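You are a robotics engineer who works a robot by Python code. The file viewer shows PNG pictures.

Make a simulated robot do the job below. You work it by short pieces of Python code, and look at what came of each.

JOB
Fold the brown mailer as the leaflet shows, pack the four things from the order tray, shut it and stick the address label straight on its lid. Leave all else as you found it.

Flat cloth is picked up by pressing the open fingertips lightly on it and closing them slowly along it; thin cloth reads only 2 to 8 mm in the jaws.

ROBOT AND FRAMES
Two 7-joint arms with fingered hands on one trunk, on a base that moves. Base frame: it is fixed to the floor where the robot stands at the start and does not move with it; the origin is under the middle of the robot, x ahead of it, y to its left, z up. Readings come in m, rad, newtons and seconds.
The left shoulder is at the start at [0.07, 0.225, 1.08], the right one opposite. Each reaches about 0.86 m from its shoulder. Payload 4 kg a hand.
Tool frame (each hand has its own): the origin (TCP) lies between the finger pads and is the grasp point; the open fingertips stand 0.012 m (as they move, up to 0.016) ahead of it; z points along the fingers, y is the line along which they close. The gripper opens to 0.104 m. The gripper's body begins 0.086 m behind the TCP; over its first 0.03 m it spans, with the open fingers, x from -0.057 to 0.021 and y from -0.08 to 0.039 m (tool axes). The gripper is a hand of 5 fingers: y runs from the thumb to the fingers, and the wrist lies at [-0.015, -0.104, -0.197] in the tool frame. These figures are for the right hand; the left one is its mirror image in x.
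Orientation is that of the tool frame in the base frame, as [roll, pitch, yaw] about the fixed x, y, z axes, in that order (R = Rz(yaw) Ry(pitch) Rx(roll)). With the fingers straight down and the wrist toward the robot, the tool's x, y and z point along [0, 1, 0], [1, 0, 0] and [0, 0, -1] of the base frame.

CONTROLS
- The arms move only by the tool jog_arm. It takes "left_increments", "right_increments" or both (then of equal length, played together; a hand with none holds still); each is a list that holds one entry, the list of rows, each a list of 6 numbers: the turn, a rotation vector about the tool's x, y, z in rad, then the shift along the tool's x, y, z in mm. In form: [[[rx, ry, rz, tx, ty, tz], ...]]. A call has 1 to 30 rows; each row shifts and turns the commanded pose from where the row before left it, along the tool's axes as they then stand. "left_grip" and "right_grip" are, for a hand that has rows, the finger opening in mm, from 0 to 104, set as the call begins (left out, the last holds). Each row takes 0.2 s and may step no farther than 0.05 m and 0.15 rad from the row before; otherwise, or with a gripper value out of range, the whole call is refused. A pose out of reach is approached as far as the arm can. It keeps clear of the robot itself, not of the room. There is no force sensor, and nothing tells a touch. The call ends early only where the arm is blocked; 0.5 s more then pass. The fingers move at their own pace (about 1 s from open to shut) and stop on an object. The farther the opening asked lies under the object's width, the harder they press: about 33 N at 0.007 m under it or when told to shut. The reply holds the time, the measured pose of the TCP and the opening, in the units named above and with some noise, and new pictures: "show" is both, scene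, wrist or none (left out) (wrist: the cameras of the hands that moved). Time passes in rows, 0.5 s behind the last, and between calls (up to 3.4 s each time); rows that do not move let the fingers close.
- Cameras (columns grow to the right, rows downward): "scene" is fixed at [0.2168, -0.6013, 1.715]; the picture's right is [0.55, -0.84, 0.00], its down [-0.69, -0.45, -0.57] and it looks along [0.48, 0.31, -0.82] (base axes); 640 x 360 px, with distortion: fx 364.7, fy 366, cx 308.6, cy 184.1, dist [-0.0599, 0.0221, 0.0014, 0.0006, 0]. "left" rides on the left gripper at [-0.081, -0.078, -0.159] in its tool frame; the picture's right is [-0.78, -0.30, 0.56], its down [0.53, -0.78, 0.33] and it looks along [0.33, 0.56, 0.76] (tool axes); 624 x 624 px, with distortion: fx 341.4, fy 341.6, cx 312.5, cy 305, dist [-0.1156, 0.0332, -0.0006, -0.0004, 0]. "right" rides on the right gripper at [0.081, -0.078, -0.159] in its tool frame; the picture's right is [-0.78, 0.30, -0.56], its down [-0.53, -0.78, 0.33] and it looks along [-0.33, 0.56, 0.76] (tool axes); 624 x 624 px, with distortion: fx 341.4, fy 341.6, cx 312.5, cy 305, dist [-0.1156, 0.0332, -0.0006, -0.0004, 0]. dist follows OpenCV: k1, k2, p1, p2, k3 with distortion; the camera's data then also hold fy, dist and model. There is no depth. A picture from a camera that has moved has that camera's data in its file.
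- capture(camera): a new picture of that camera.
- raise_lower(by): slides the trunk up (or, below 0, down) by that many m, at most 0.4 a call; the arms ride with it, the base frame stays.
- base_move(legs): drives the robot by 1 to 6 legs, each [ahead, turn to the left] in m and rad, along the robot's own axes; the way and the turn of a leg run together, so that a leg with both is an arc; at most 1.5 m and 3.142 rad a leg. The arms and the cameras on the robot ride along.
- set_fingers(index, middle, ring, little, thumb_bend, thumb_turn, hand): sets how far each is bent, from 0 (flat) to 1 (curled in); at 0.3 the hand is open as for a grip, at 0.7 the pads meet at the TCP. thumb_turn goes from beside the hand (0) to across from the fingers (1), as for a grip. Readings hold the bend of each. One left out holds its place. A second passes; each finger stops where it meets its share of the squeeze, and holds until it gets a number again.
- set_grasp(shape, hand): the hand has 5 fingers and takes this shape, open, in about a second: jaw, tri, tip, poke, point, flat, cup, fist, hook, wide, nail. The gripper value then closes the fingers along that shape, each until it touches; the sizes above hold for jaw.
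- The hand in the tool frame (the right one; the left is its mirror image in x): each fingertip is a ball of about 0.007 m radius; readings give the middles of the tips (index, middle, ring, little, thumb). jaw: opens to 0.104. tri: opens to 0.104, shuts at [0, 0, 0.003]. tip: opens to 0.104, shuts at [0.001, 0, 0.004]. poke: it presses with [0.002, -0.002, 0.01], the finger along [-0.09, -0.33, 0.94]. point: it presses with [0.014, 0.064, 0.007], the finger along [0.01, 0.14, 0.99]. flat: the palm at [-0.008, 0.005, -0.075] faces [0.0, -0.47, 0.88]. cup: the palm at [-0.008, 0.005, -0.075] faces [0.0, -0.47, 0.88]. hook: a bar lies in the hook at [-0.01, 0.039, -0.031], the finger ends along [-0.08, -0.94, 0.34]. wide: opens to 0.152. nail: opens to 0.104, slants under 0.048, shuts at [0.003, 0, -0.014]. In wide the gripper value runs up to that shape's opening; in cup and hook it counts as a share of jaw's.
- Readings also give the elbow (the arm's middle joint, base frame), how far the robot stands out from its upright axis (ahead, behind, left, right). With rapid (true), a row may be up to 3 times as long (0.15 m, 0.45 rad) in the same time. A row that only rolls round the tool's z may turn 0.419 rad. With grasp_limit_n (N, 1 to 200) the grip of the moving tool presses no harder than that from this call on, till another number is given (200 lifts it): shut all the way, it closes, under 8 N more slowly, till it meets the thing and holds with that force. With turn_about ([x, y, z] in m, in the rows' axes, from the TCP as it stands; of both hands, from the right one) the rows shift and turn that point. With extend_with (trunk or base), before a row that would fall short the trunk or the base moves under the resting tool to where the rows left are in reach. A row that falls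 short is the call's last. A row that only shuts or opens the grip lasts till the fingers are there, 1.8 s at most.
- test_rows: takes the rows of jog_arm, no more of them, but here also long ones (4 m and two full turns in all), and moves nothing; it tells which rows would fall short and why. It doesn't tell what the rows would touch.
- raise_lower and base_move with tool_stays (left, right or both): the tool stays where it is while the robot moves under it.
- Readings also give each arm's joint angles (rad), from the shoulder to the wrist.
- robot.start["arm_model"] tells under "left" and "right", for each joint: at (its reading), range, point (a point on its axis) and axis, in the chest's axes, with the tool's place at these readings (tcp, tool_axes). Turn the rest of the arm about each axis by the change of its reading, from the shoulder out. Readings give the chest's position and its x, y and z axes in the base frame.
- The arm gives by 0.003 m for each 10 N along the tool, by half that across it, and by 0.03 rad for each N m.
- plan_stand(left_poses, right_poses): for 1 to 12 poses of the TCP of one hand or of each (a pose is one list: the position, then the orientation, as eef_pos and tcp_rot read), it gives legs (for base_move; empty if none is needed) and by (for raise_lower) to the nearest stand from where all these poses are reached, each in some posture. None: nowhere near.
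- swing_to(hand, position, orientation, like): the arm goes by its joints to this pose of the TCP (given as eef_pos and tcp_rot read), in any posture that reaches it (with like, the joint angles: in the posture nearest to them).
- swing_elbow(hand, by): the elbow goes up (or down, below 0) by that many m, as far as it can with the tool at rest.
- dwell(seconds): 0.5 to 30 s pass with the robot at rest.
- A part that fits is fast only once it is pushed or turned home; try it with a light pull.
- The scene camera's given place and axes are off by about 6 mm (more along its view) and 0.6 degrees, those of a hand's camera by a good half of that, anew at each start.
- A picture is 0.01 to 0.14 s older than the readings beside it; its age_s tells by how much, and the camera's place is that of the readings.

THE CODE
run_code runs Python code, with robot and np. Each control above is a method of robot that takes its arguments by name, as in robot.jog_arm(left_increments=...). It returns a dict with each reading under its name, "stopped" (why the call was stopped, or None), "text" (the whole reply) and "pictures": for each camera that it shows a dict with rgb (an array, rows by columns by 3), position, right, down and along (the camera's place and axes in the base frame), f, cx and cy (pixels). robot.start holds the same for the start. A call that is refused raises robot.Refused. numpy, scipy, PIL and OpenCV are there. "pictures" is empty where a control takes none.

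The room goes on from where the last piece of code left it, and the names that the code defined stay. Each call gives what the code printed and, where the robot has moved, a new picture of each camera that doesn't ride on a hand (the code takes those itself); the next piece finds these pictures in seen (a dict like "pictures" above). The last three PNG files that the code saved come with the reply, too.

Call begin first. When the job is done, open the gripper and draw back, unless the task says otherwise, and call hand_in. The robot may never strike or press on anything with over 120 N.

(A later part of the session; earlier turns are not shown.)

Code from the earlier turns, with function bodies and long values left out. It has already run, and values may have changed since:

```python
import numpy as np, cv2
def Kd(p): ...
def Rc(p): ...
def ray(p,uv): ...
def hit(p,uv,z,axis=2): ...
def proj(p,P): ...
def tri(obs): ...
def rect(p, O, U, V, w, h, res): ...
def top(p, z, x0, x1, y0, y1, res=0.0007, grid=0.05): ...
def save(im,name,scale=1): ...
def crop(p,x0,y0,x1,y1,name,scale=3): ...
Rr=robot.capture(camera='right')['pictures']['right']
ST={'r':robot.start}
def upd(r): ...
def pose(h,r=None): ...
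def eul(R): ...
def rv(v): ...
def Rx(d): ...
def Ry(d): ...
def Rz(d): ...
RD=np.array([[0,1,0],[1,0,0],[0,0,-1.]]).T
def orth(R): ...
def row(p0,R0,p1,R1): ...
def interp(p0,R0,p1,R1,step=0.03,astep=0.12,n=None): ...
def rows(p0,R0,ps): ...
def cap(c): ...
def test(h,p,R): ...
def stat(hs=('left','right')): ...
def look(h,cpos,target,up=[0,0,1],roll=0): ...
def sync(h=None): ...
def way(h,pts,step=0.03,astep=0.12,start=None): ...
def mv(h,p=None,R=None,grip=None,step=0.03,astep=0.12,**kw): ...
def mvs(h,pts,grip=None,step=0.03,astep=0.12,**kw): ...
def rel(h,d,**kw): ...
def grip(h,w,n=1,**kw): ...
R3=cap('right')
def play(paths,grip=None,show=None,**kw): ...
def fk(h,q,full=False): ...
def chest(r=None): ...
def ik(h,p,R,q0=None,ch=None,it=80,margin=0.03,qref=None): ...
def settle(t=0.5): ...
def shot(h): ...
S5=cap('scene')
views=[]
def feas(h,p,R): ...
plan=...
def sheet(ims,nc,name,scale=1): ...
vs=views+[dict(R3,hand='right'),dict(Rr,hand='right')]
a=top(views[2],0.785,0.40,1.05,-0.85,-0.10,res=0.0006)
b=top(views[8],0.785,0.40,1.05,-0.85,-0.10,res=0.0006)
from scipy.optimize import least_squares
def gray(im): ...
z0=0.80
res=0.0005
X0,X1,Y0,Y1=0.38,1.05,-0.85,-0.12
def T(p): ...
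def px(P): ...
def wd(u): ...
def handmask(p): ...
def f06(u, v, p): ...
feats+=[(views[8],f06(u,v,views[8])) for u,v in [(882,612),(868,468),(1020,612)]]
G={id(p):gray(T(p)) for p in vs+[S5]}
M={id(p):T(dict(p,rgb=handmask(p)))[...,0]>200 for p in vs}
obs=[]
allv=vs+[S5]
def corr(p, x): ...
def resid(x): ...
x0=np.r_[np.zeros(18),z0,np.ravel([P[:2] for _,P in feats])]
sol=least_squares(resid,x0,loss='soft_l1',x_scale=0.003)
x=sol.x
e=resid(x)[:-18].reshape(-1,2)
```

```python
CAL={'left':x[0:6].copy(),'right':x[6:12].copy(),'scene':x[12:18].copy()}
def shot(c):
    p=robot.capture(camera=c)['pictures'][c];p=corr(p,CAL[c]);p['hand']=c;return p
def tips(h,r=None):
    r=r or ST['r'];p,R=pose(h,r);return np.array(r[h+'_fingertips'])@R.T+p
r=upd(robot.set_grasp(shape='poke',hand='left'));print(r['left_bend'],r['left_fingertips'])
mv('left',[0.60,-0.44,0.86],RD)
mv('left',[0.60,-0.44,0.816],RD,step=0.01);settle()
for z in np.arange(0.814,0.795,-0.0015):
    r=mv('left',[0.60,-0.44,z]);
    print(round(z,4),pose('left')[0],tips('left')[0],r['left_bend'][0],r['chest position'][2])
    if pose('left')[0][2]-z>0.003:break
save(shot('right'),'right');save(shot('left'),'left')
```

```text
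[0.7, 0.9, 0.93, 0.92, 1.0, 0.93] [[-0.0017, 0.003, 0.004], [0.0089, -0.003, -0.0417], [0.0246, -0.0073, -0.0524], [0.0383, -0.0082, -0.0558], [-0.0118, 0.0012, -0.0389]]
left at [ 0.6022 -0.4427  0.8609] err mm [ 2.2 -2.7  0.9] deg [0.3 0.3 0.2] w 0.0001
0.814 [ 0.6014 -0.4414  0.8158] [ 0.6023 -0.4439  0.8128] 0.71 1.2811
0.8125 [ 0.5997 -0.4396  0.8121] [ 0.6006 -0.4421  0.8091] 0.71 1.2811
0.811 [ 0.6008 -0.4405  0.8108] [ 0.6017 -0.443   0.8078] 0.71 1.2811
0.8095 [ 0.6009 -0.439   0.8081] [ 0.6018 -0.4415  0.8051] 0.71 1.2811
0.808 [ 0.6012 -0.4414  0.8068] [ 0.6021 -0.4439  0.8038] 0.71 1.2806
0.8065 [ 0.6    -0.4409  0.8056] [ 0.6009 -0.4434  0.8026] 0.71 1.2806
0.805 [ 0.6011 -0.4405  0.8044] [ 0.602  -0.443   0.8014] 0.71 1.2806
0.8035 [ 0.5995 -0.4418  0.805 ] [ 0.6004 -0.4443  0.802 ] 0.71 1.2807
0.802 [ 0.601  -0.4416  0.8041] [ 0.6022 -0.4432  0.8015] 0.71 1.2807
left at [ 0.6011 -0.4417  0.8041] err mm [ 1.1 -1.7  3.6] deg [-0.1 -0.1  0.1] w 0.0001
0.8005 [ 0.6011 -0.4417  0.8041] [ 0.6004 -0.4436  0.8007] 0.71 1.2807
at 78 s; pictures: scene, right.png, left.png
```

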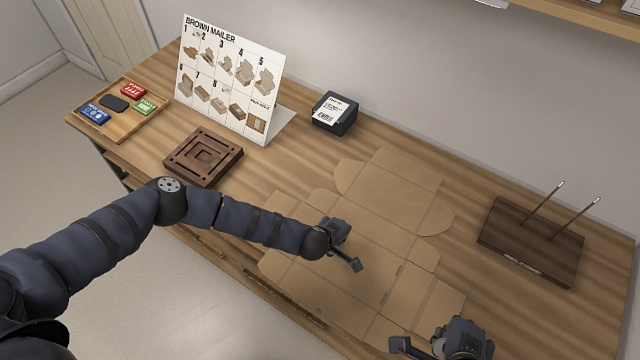

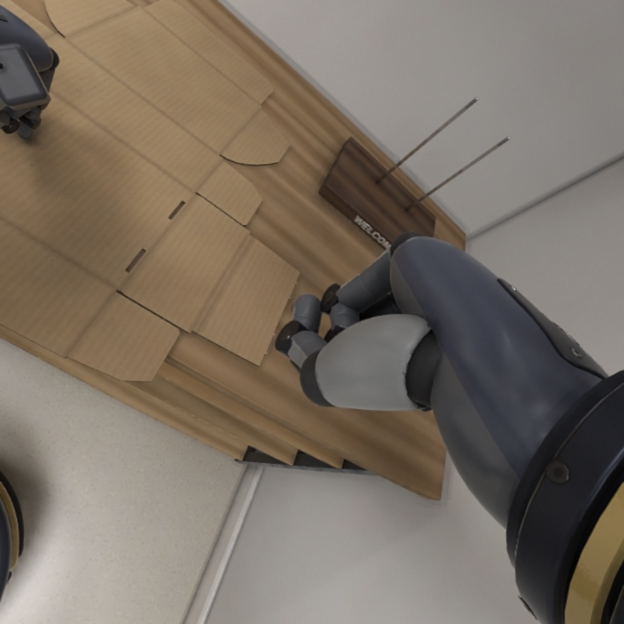

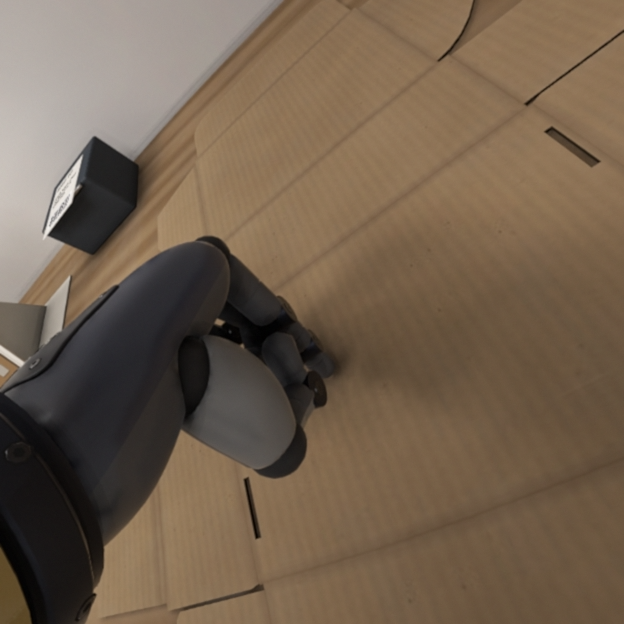

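```python
ZT=0.794
mv('left',[0.60,-0.44,0.85],step=0.02)
mv('left',[0.55,-0.40,0.98],RD)
p,R=look('right',[0.52,-0.72,1.08],[0.66,-0.40,1.0],roll=0)
print(p,R.T);t=test('right',p,R)
FD=[]
for b in [0,0.15,0.3,0.45,0.6,0.75,0.9,1.0]:
    r=upd(robot.set_fingers(hand='left',index=b,middle=b,ring=b,little=b,thumb_bend=0,thumb_turn=0))
    r=settle()
    FD.append((b,np.array(r['left_fingertips'])));print(b,r['left_bend'],np.array(r['left_fingertips']).ravel())
TD=[]
upd(robot.set_fingers(hand='left',index=0,middle=0,ring=0,little=0))
for tt in [0,0.5,1]:
    for tb in [0,0.3,0.6,1]:
        r=upd(robot.set_fingers(hand='left',thumb_bend=tb,thumb_turn=tt));r=settle()
        TD.append((tt,tb,np.array(r['left_fingertips'][4])));print(tt,tb,r['left_bend'][4:],r['left_fingertips'][4])
```

```text
left at [ 0.6018 -0.438   0.8479] err mm [ 1.8  2.  -2.1] deg [0.1 0.1 0.2] w 0.0001
[ 0.5895 -0.5554  1.0025] [[-0.794   0.1233  0.5953]
 [ 0.558   0.5364  0.6332]
 [-0.2413  0.8349 -0.4947]]
every row is in reach
right fingertips at the last pose, as now bent (base frame): [[0.597, -0.607, 1.031], [0.608, -0.609, 1.021], [0.62, -0.617, 1.013], [0.631, -0.621, 1.008], [0.59, -0.56, 1.035]]
0 [0.42, 0.5, 0.59, 0.67, 0.11, 0.56] [-0.0073  0.038   0.0084  0.0097  0.0376 -0.0059  0.0288  0.0294 -0.0118  0.0447  0.0197 -0.0247 -0.0621 -0.0715 -0.0219]
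0.15 [0.17, 0.16, 0.22, 0.33, 0.0, 0.05] [-0.0082  0.076  -0.006   0.012   0.0815 -0.0015  0.0286  0.0708 -0.0067  0.0466  0.0547 -0.0212 -0.1073 -0.0473 -0.0885]
0.3 [0.31, 0.3, 0.3, 0.29, 0.0, 0.04] [-0.0061  0.0573  0.0037  0.0115  0.0589  0.0037  0.0269  0.0603 -0.0004  0.0452  0.0572 -0.019  -0.1063 -0.0472 -0.09  ]
0.45 [0.32, 0.45, 0.45, 0.45, 0.0, 0.04] [-0.0073  0.0552  0.0046  0.0108  0.0399  0.0038  0.0273  0.0402 -0.0003  0.0445  0.0416 -0.0135 -0.1063 -0.0472 -0.09  ]
0.6 [0.58, 0.59, 0.6, 0.6, 0.0, 0.04] [-0.0053  0.0219  0.0053  0.0108  0.021   0.0043  0.028   0.0208 -0.0011  0.0439  0.0217 -0.0115 -0.1063 -0.0472 -0.09  ]
0.75 [0.75, 0.75, 0.75, 0.74, 0.0, 0.04] [-0.0057 -0.003  -0.0033  0.0099 -0.0028 -0.0066  0.0262 -0.0044 -0.0086  0.0417  0.0001 -0.0181 -0.1063 -0.0472 -0.09  ]
0.9 [0.87, 0.9, 0.9, 0.88, 0.0, 0.04] [-0.0037 -0.0174 -0.0304  0.0084 -0.0132 -0.0389  0.025  -0.0174 -0.0438  0.0344 -0.016  -0.0446 -0.1063 -0.0472 -0.09  ]
1.0 [1.0, 1.0, 1.0, 1.0, 0.0, 0.04] [-0.0049 -0.0058 -0.0576  0.0092 -0.0074 -0.0563  0.0252 -0.0089 -0.0628  0.0371 -0.0096 -0.0674 -0.1063 -0.0472 -0.09  ]
0 0 [0.0, 0.04] [-0.1063, -0.0472, -0.09]
0 0.3 [0.34, 0.03] [-0.1078, -0.0291, -0.0805]
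0 0.6 [0.39, 0.12] [-0.0959, 0.0053, -0.0656]
0 1 [1.0, 0.01] [-0.0408, 0.0434, -0.0526]
0.5 0 [0.18, 0.47] [-0.0728, -0.0676, -0.0285]
0.5 0.3 [0.31, 0.52] [-0.0711, -0.0562, -0.021]
0.5 0.6 [0.08, 0.4] [-0.0661, -0.0376, -0.014]
0.5 1 [1.0, 0.26] [-0.0357, 0.0356, -0.0371]
1 0 [0.04, 0.74] [-0.0375, -0.0793, -0.0132]
1 0.3 [0.31, 1.0] [-0.0012, -0.0594, 0.002]
1 0.6 [0.32, 1.0] [0.0017, -0.0328, 0.0066]
1 1 [0.99, 0.72] [-0.0116, 0.0284, -0.019]
at 115 s; pictures: scene
```

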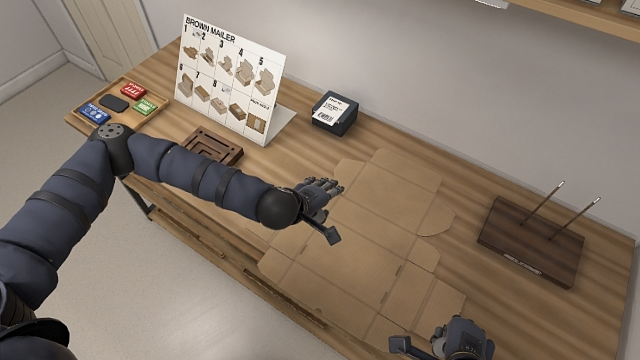

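```python
mv('left',[0.55,-0.33,0.98],RD)
p,R=look('right',[0.50,-0.70,1.08],[0.68,-0.33,0.98],roll=0)
mv('right',p,R)
ims=[];HS={}
for sh in ['jaw','flat','point','poke','hook','nail']:
    upd(robot.set_grasp(shape=sh,hand='left'));r=settle(1.5)
    P=shot('right');pl,Rl=pose('left');HS[sh]=(P,pl,Rl,r['left_fingertips'],r['left_bend'])
    print(sh,r['left_bend'],np.array(r['left_fingertips']).ravel())
    im=rect(P,pl+Rl@np.array([0,-0.2,-0.27]),Rl[:,1],Rl[:,2],0.35,0.32,0.0006).copy()
    for y in np.arange(-0.15,0.15,0.05):
        for z in np.arange(-0.25,0.05,0.05):
            cv2.drawMarker(im,(int((y+0.2)/0.0006),int((z+0.27)/0.0006)),(255,0,0) if abs(y)+abs(z)<1e-6 else (0,255,0),0,9,1)
    ims.append(im)
sheet(ims,3,'a');save(P,'right')
```

```text
left at [ 0.5534 -0.3298  0.9796] err mm [ 3.4  0.2 -0.4] deg [0.1 0.1 0.2] w 0.0484
right at [ 0.5772 -0.5371  1.0027] err mm [1.6 2.2 2.6] deg [ 0.1 -0.2 -0.3] w 0.0
jaw [0.3, 0.3, 0.3, 0.3, 0.3, 0.97] [-0.0062  0.0594  0.0032  0.0115  0.0588  0.0033  0.0269  0.0595 -0.0003  0.0429  0.057  -0.0189 -0.0007 -0.0595  0.0022]
flat [0.0, 0.0, 0.01, 0.0, 0.32, 0.0] [-0.0128  0.0968 -0.0243  0.0109  0.1058 -0.0193  0.032   0.0972 -0.0238  0.0552  0.0766 -0.0365 -0.0412  0.056  -0.0464]
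point [0.29, 1.0, 1.0, 1.0, 0.99, 0.87] [-0.0139  0.0619 -0.0007  0.0103 -0.0067 -0.0567  0.0254 -0.0089 -0.0626  0.037  -0.0098 -0.0676 -0.0176  0.0315 -0.027 ]
poke [0.71, 0.93, 0.95, 0.96, 1.0, 1.0] [-0.002   0.0006  0.0024  0.0088 -0.0039 -0.0474  0.0255 -0.007  -0.0549  0.0375 -0.0088 -0.0621 -0.0075 -0.0026 -0.0393]
hook [0.59, 0.52, 0.58, 0.68, 0.76, 0.14] [-0.0071  0.033  -0.0175  0.0106  0.0372 -0.0103  0.028   0.0316 -0.0161  0.0456  0.021  -0.0307 -0.0485  0.047  -0.0422]
nail [0.31, 0.93, 0.95, 0.96, 0.35, 0.97] [ 0.      0.0575  0.0031  0.0089 -0.0038 -0.0478  0.0247 -0.0069 -0.0554  0.0367 -0.0092 -0.0616 -0.0008 -0.0598  0.0006]
at 136 s; pictures: scene, a.png, right.png
```

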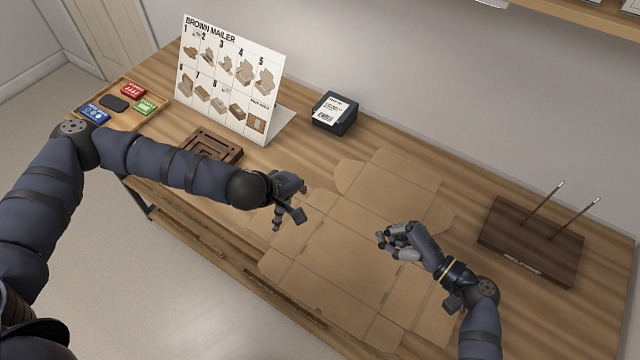

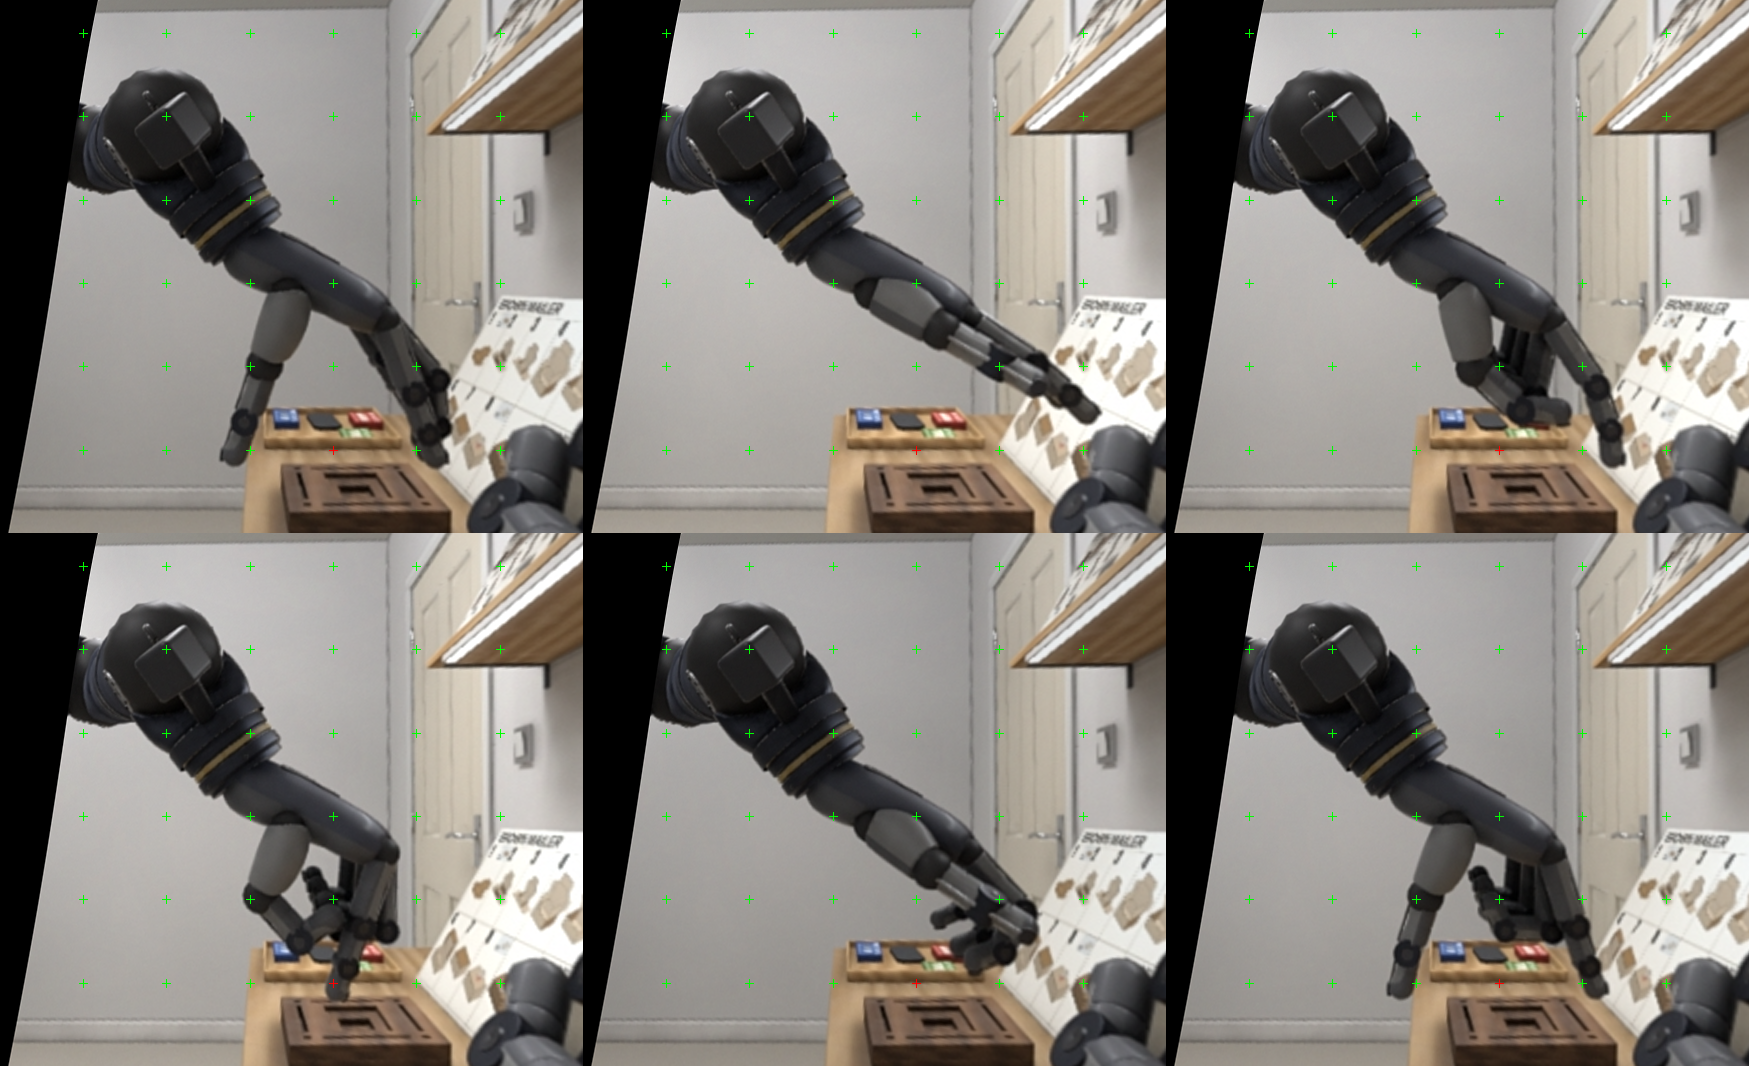

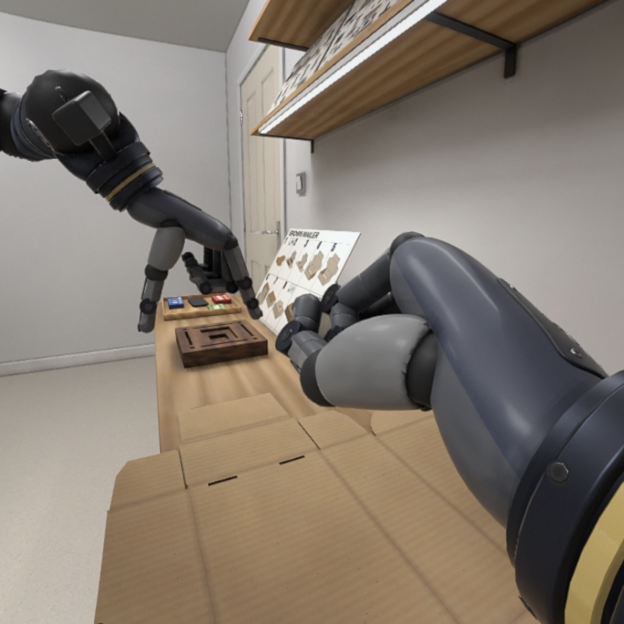

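```python
S5c=corr(S5,CAL['scene'])
def line_tri(p1,uvs1,p2,uvs2):
    # line along y: intersect two planes
    out=[]
    n=[np.cross(*ray(p,np.array(u,float))) for p,u in ((p1,uvs1),(p2,uvs2))]
    d=np.cross(*n);d/=np.linalg.norm(d)
    A=np.array(n+[[0,1,0]]);b=[n[0]@p1['position'],n[1]@p2['position'],-0.5]
    return np.linalg.solve(A,b),d
print('shelf front bottom',line_tri(P,[(252,133),(410,0)],S5c,[(510,0),(639,42)]))
print('table front edge',hit(P,[(157,350),(162,440)],0.792))
print('table back',hit(S5c,[(634,239),(290,77)],0.792))
cv_=[corr(p,CAL[p['hand']]) for p in views]
a=top(cv_[2],ZT,0.41,0.78,-0.83,-0.15,res=0.0004,grid=0.02)
b=top(cv_[6],ZT,0.66,1.03,-0.83,-0.15,res=0.0004,grid=0.02)
save(a,'a');save(b,'b')
```

```text
shelf front bottom (array([ 0.8702, -0.5   ,  1.4057]), array([0.0223, 0.9997, 0.0016]))
table front edge [[ 0.5     0.1158  0.792 ]
 [ 0.4922 -0.253   0.792 ]]
table back [[ 1.0897 -1.1424  0.792 ]
 [ 1.1138  0.0702  0.792 ]]
at 136 s; pictures: a.png, b.png
```

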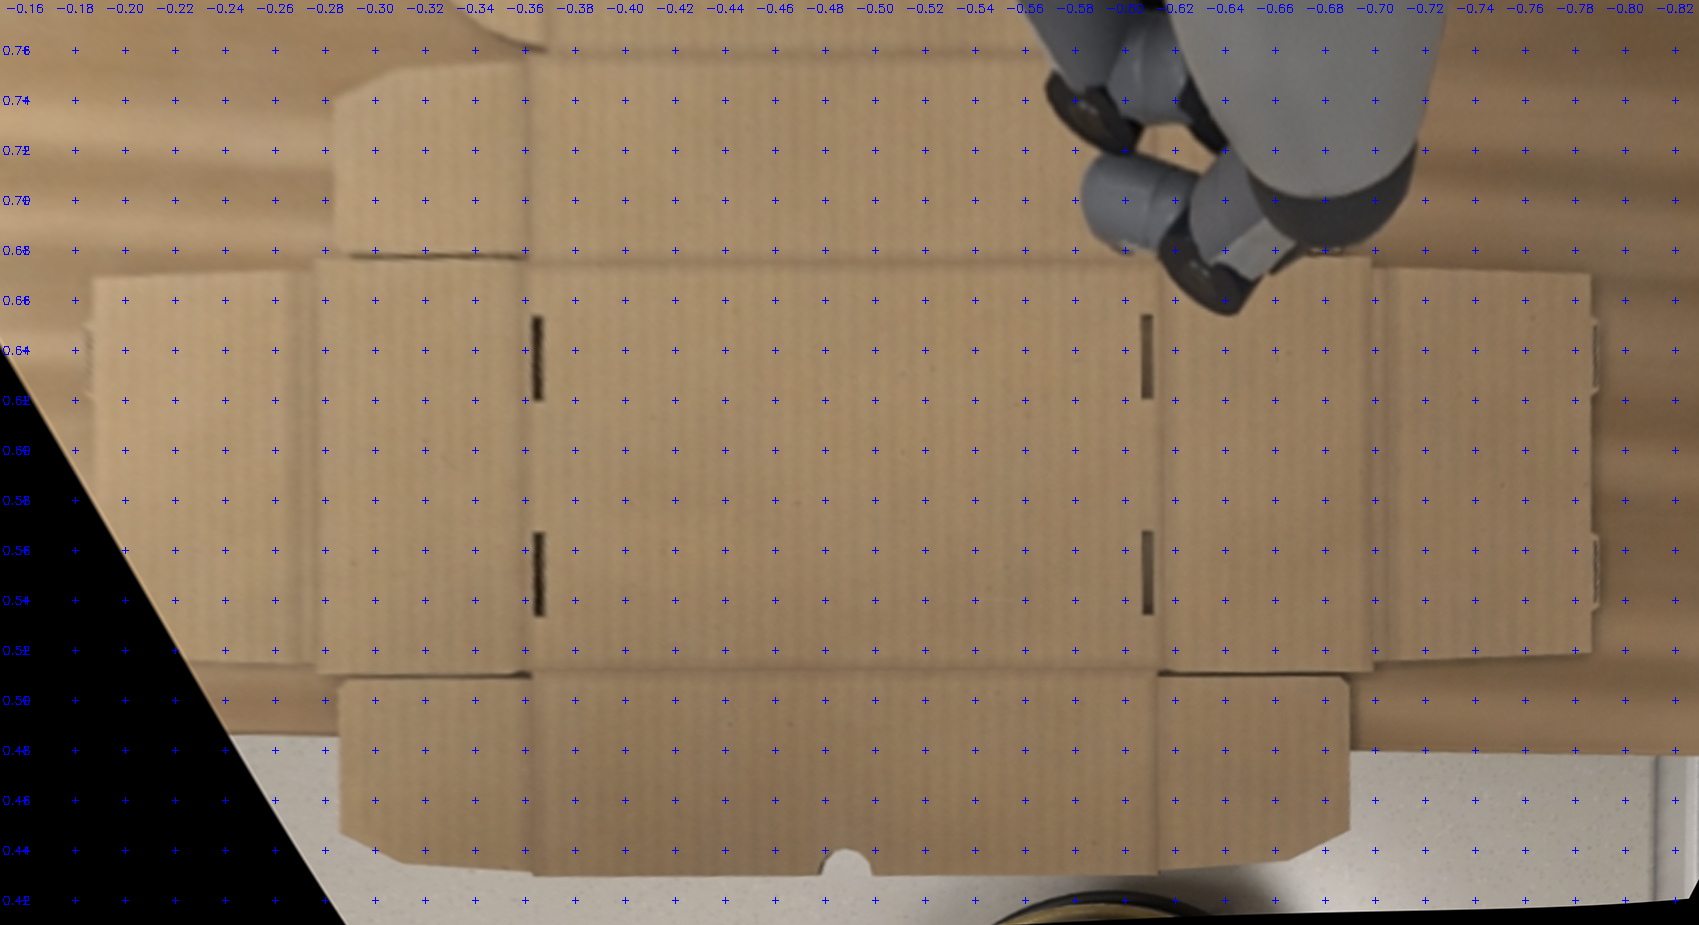

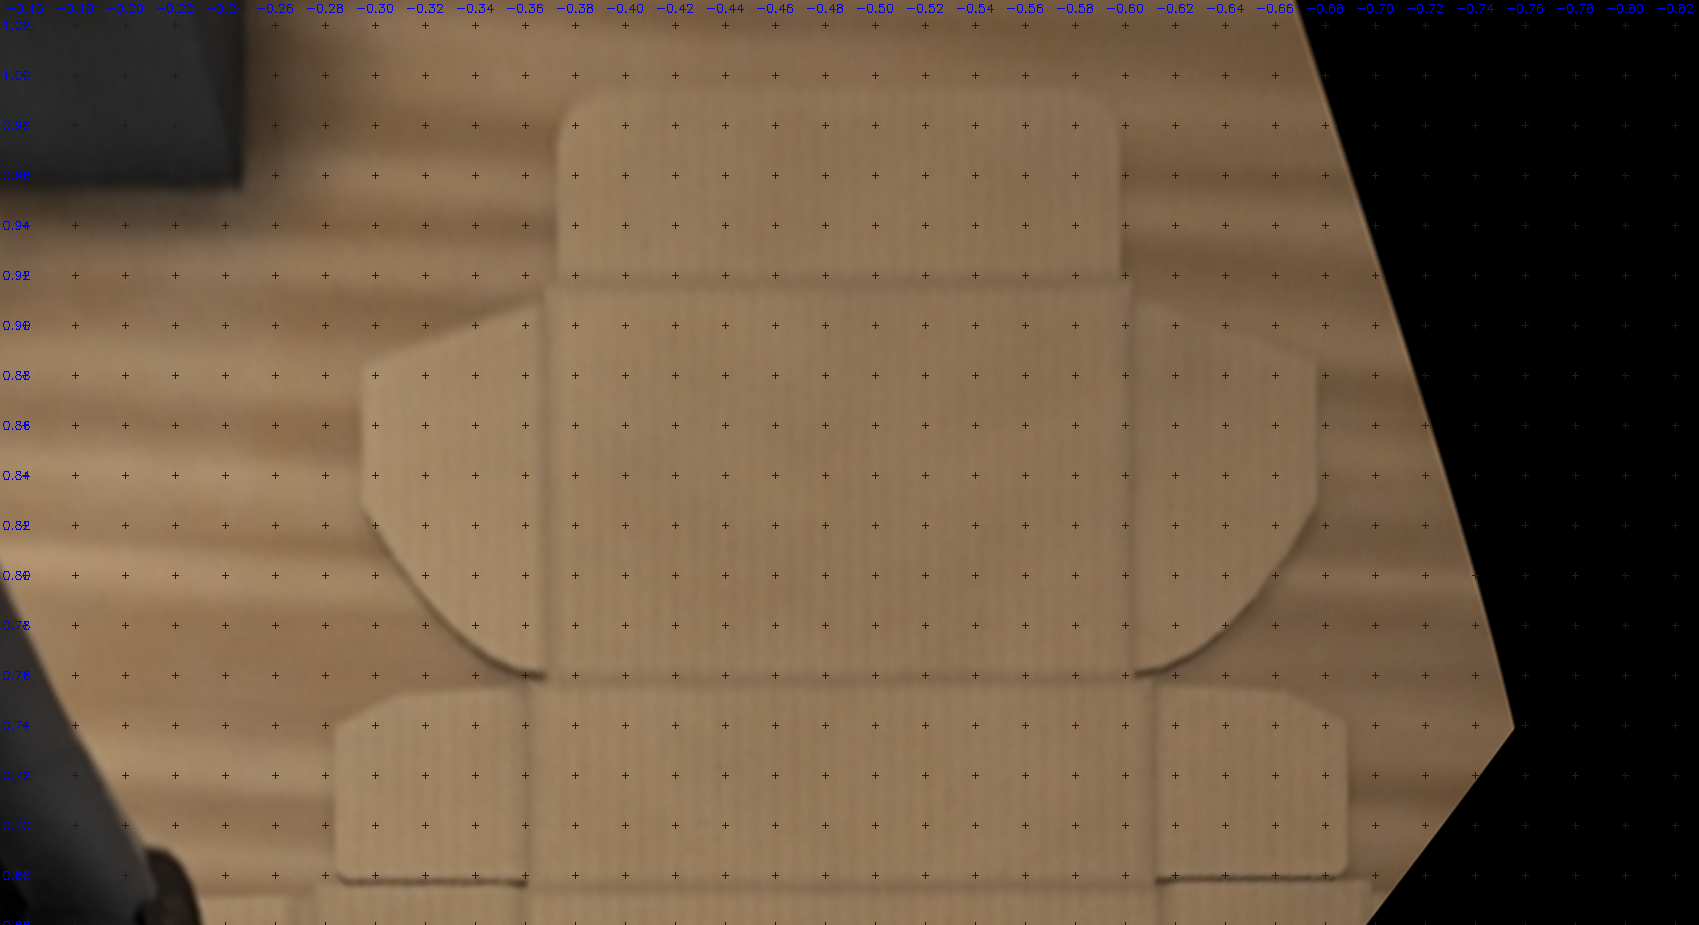

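```python
h5=r'''
HX,HY=0.0815,0.1275
def mir(P,sx=1,sy=1): return [(sx*x,sy*y) for x,y in P]
_ear=[(0.0845,0.1255),(0.0845,0.2025),(0.146,0.2025),(0.159,0.178),(0.162,0.1255)]
_wing=[(0.166,0.1175),(0.172,0.137),(0.195,0.167),(0.232,0.191),(0.291,0.191),(0.315,0.1175)]
PAN={'floor':(None,None,None,[(-HX,-HY),(HX,-HY),(HX,HY),(-HX,HY)]),
 'front':('floor',(-HX,0),(0,1),[(-HX,-.1255),(-.164,-.1255),(-.164,.1255),(-HX,.1255)]),
 'back':('floor',(HX,0),(0,-1),[(HX,-.1255),(.1645,-.1255),(.1645,.1255),(HX,.1255)]),
 'lid':('back',(.1645,0),(0,-1),[(.1645,-.1175),(.3225,-.1175),(.3225,.1175),(.1645,.1175)]),
 'tuck':('lid',(.3225,0),(0,-1),[(.3225,-.113),(.385,-.113),(.401,-.095),(.401,.095),(.385,.113),(.3225,.113)])}
for s,n in ((1,'L'),(-1,'R')):
    PAN['eF'+n]=('front',(0,s*.1255),(s,0),mir(_ear,-1,s))
    PAN['eB'+n]=('back',(0,s*.1255),(s,0),mir(_ear,1,s))
    PAN['w'+n]=('lid',(0,s*.1175),(s,0),mir(_wing,1,s))
    PAN['s'+n]=('floor',(0,s*HY),(s,0),mir([(-.083,HY),(-.083,.211),(.083,.211),(.083,HY)],1,s))
    PAN['b'+n]=('s'+n,(0,s*.211),(s,0),mir([(-.079,.211),(-.079,.217),(.079,.217),(.079,.211)],1,s))
    PAN['i'+n]=('b'+n,(0,s*.217),(s,0),mir([(-.079,.217),(-.076,.299),(.076,.299),(.079,.217)],1,s))
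BOX=dict(x=0.594,y=-0.487,z=0.793,yaw=0.2,pitch=0,roll=0)
def PT(n,B=None):
    B=B or BOX
    par,h,a,_=PAN[n]
    if par is None: return Rz(B['yaw'])@Ry(B.get('pitch',0))@Rx(B.get('roll',0)),np.array([B['x'],B['y'],B['z']])
    R,t=PT(par,B);Q=rv(np.array([a[0],a[1],0.])*np.radians(B.get(n,0)));h=np.array([h[0],h[1],0.])
    return R@Q,t+R@(h-Q@h)
def pp(n,x,y,z=0,B=None,**kw):
    R,t=PT(n,dict(B or BOX,**kw));return R@np.array([x,y,z])+t
def bw(x,y,z=0): return pp('floor',x,y,z)
def poly(n,B=None):
    R,t=PT(n,B);return np.c_[np.array(PAN[n][3]),np.zeros(len(PAN[n][3]))]@R.T+t
def over(p,B=None,scale=2,box=None,names=None,caps=None,pts=None):
    im=p['rgb'];x0=y0=0
    if box: x0,y0,x1,y1=box;im=im[y0:y1,x0:x1]
    im=cv2.resize(im,None,fx=scale,fy=scale,interpolation=cv2.INTER_CUBIC)
    def U(P): return ((proj(p,P)-[x0,y0]+0.5)*scale-0.5)
    def ln(a,b,c):
        Q=np.linspace(a,b,8);ok=(Q-p['position'])@p['along']>0.03
        if ok.sum()>1: cv2.polylines(im,[np.clip(U(Q[ok])*8,-1e6,1e6).astype(np.int32)],False,c,1,cv2.LINE_AA,3)
    for n in (PAN if names is None else names):
        P=poly(n,B)
        for a,b in zip(P,np.roll(P,1,0)): ln(a,b,(0,255,255))
    for a,b,r,*_ in caps or []: ln(a,b,(255,0,255))
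    for P in (pts if pts is not None else []): cv2.drawMarker(im,tuple(int(v) for v in U(np.array(P))),(255,0,0),0,9,1)
    return im
MCP=np.array([[0.012,0.030,-0.080],[-0.011,0.033,-0.078],[-0.030,0.026,-0.082],[-0.047,0.014,-0.090]])
def chain(b,t,L,side):
    d=t-b;D=np.linalg.norm(d);u=d/D;n=side-u*(side@u);n/=np.linalg.norm(n)
    best=None
    for a in np.linspace(0,1.9,60):
        an=np.array([0,a,1.75*a]);v=np.c_[np.cos(an),np.sin(an)]*np.array(L)[:,None];e=abs(np.linalg.norm(v.sum(0))-D)
        if best is None or e<best[0]:best=(e,v)
    v=best[1];c=np.cumsum(v,0);ph=np.arctan2(c[-1,1],c[-1,0]);k=D/np.linalg.norm(c[-1])
    return [b]+[b+k*(u*(x*np.cos(ph)+y*np.sin(ph))-n*(-x*np.sin(ph)+y*np.cos(ph))) for x,y in c]
def toolcaps(h,ft=None):
    s=np.array([1 if h=='right' else -1,1,1.]);ft=np.array(ST['r'][h+'_fingertips'] if ft is None else ft)*s
    C=[((-0.015,-0.104,-0.197),(-0.015,-0.104,-0.197),0.04,'wrist'),((-0.015,-0.104,-0.197),(-0.015,-0.068,-0.148),0.031,'cuff'),
       ((0.081,-0.078,-0.159),(0.088,-0.089,-0.174),0.024,'cam'),((0.081,-0.078,-0.159),(0.01,-0.07,-0.15),0.01,'boom')]
    for i in range(4):
        C.append(((-0.015+(MCP[i,0]+0.015)*0.5,-0.052,-0.12),MCP[i]-[0,0.008,0.004],0.014,'palm'))
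        d=ft[i]-MCP[i];J=chain(MCP[i],ft[i],[0.045,0.029,0.02] if i<3 else [0.041,0.027,0.02],np.array([0,d[2],-d[1]]))
        for k in range(3): C.append((J[k],J[k+1],[0.0095,0.009,0.007][k],'f%d%d'%(i,k)))
    b=np.array([0.012,-0.028,-0.10]);d=ft[4]-b;J=chain(b,ft[4],[0.05,0.036,0.022],np.array([0.3*np.linalg.norm(d),-d[2],d[1]]))
    for k in range(3): C.append((J[k],J[k+1],[0.016,0.010,0.0075][k],'t%d'%k))
    return [(np.array(a)*s,np.array(b)*s,r,n) for a,b,r,n in C]
def wcaps(h,p=None,R=None,tc=None):
    if p is None: p,R=pose(h)
    return [(R@a+p,R@b+p,r,n) for a,b,r,n in (tc or toolcaps(h))]
def spheres(C,n=6):
    P=np.concatenate([np.linspace(a,b,n) for a,b,r,_ in C]);return P,np.repeat([c[2] for c in C],n),np.repeat([c[3] for c in C],n)
def dpanel(P,n,B=None):
    R,t=PT(n,B);Q=(P-t)@R;V=np.array(PAN[n][3]);W=np.roll(V,-1,0);E=W-V
    d=Q[:,None,:2]-V[None];tt=np.clip((d*E).sum(2)/(E*E).sum(1),0,1);de=np.linalg.norm(d-tt[...,None]*E,axis=2).min(1)
    cr=E[None,:,0]*d[...,1]-E[None,:,1]*d[...,0];ins=(cr>=0).all(1)|(cr<=0).all(1)
    return np.hypot(np.where(ins,0,de),Q[:,2])-0.001
def dbox(P,lo,hi):
    q=np.maximum(np.array(lo)-P,P-np.array(hi));return np.linalg.norm(np.maximum(q,0),axis=1)+np.minimum(q.max(1),0)
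OBST={'table':((0.485,-1.14,0.0),(1.1,0.7,0.792)),'shelf':((0.86,-1.14,1.39),(1.1,0.7,1.45)),'wall':((1.09,-1.2,0),(1.3,1,2)),'rwall':((-1,-1.4,0),(1.3,-1.14,2)),
      'welcome':((0.82,-1.0,0.79),(0.98,-0.75,0.83)),'rods':((0.91,-0.96,0.79),(0.96,-0.81,1.08)),'printer':((0.94,-0.25,0.79),(1.06,-0.10,0.87)),
      'block':((0.53,-0.04,0.79),(0.72,0.16,0.83)),'leaflet':((0.77,-0.07,0.79),(0.95,0.38,1.07))}
def clear(h,p,R,B=None,tc=None,lim=0.008,other=None,skip=()):
    P,r,nm=spheres(wcaps(h,p,R,tc));out={}
    ds={n:dpanel(P,n,B)-r for n in PAN if n not in skip};ds.update({n:dbox(P,*b)-r for n,b in OBST.items() if n not in skip})
    if other is not None:
        P2,r2,n2=spheres(other,4);ds['other']=(np.linalg.norm(P[:,None]-P2[None],axis=2)-r2).min(1)-r-0.01
    for n,d in ds.items():
        i=d.argmin()
        if d[i]<lim: out[n]=(str(nm[i]),round(float(d[i])*1000))
    return out
'''
open('/workdir/h5.py','w').write(h5);exec(h5)
save(over(cv_[2]),'a')
ims=[over(HS[s][0],names=[],box=(0,40,320,360),scale=2,caps=wcaps('left',HS[s][1],HS[s][2],toolcaps('left',HS[s][3]))) for s in HS]
sheet(ims,3,'b')
save(over(S5c,box=(220,120,500,360),scale=4),'c')
FT={s:np.array(HS[s][3]) for s in HS}
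```

```text
at 136 s; pictures: a.png, b.png, c.png
```

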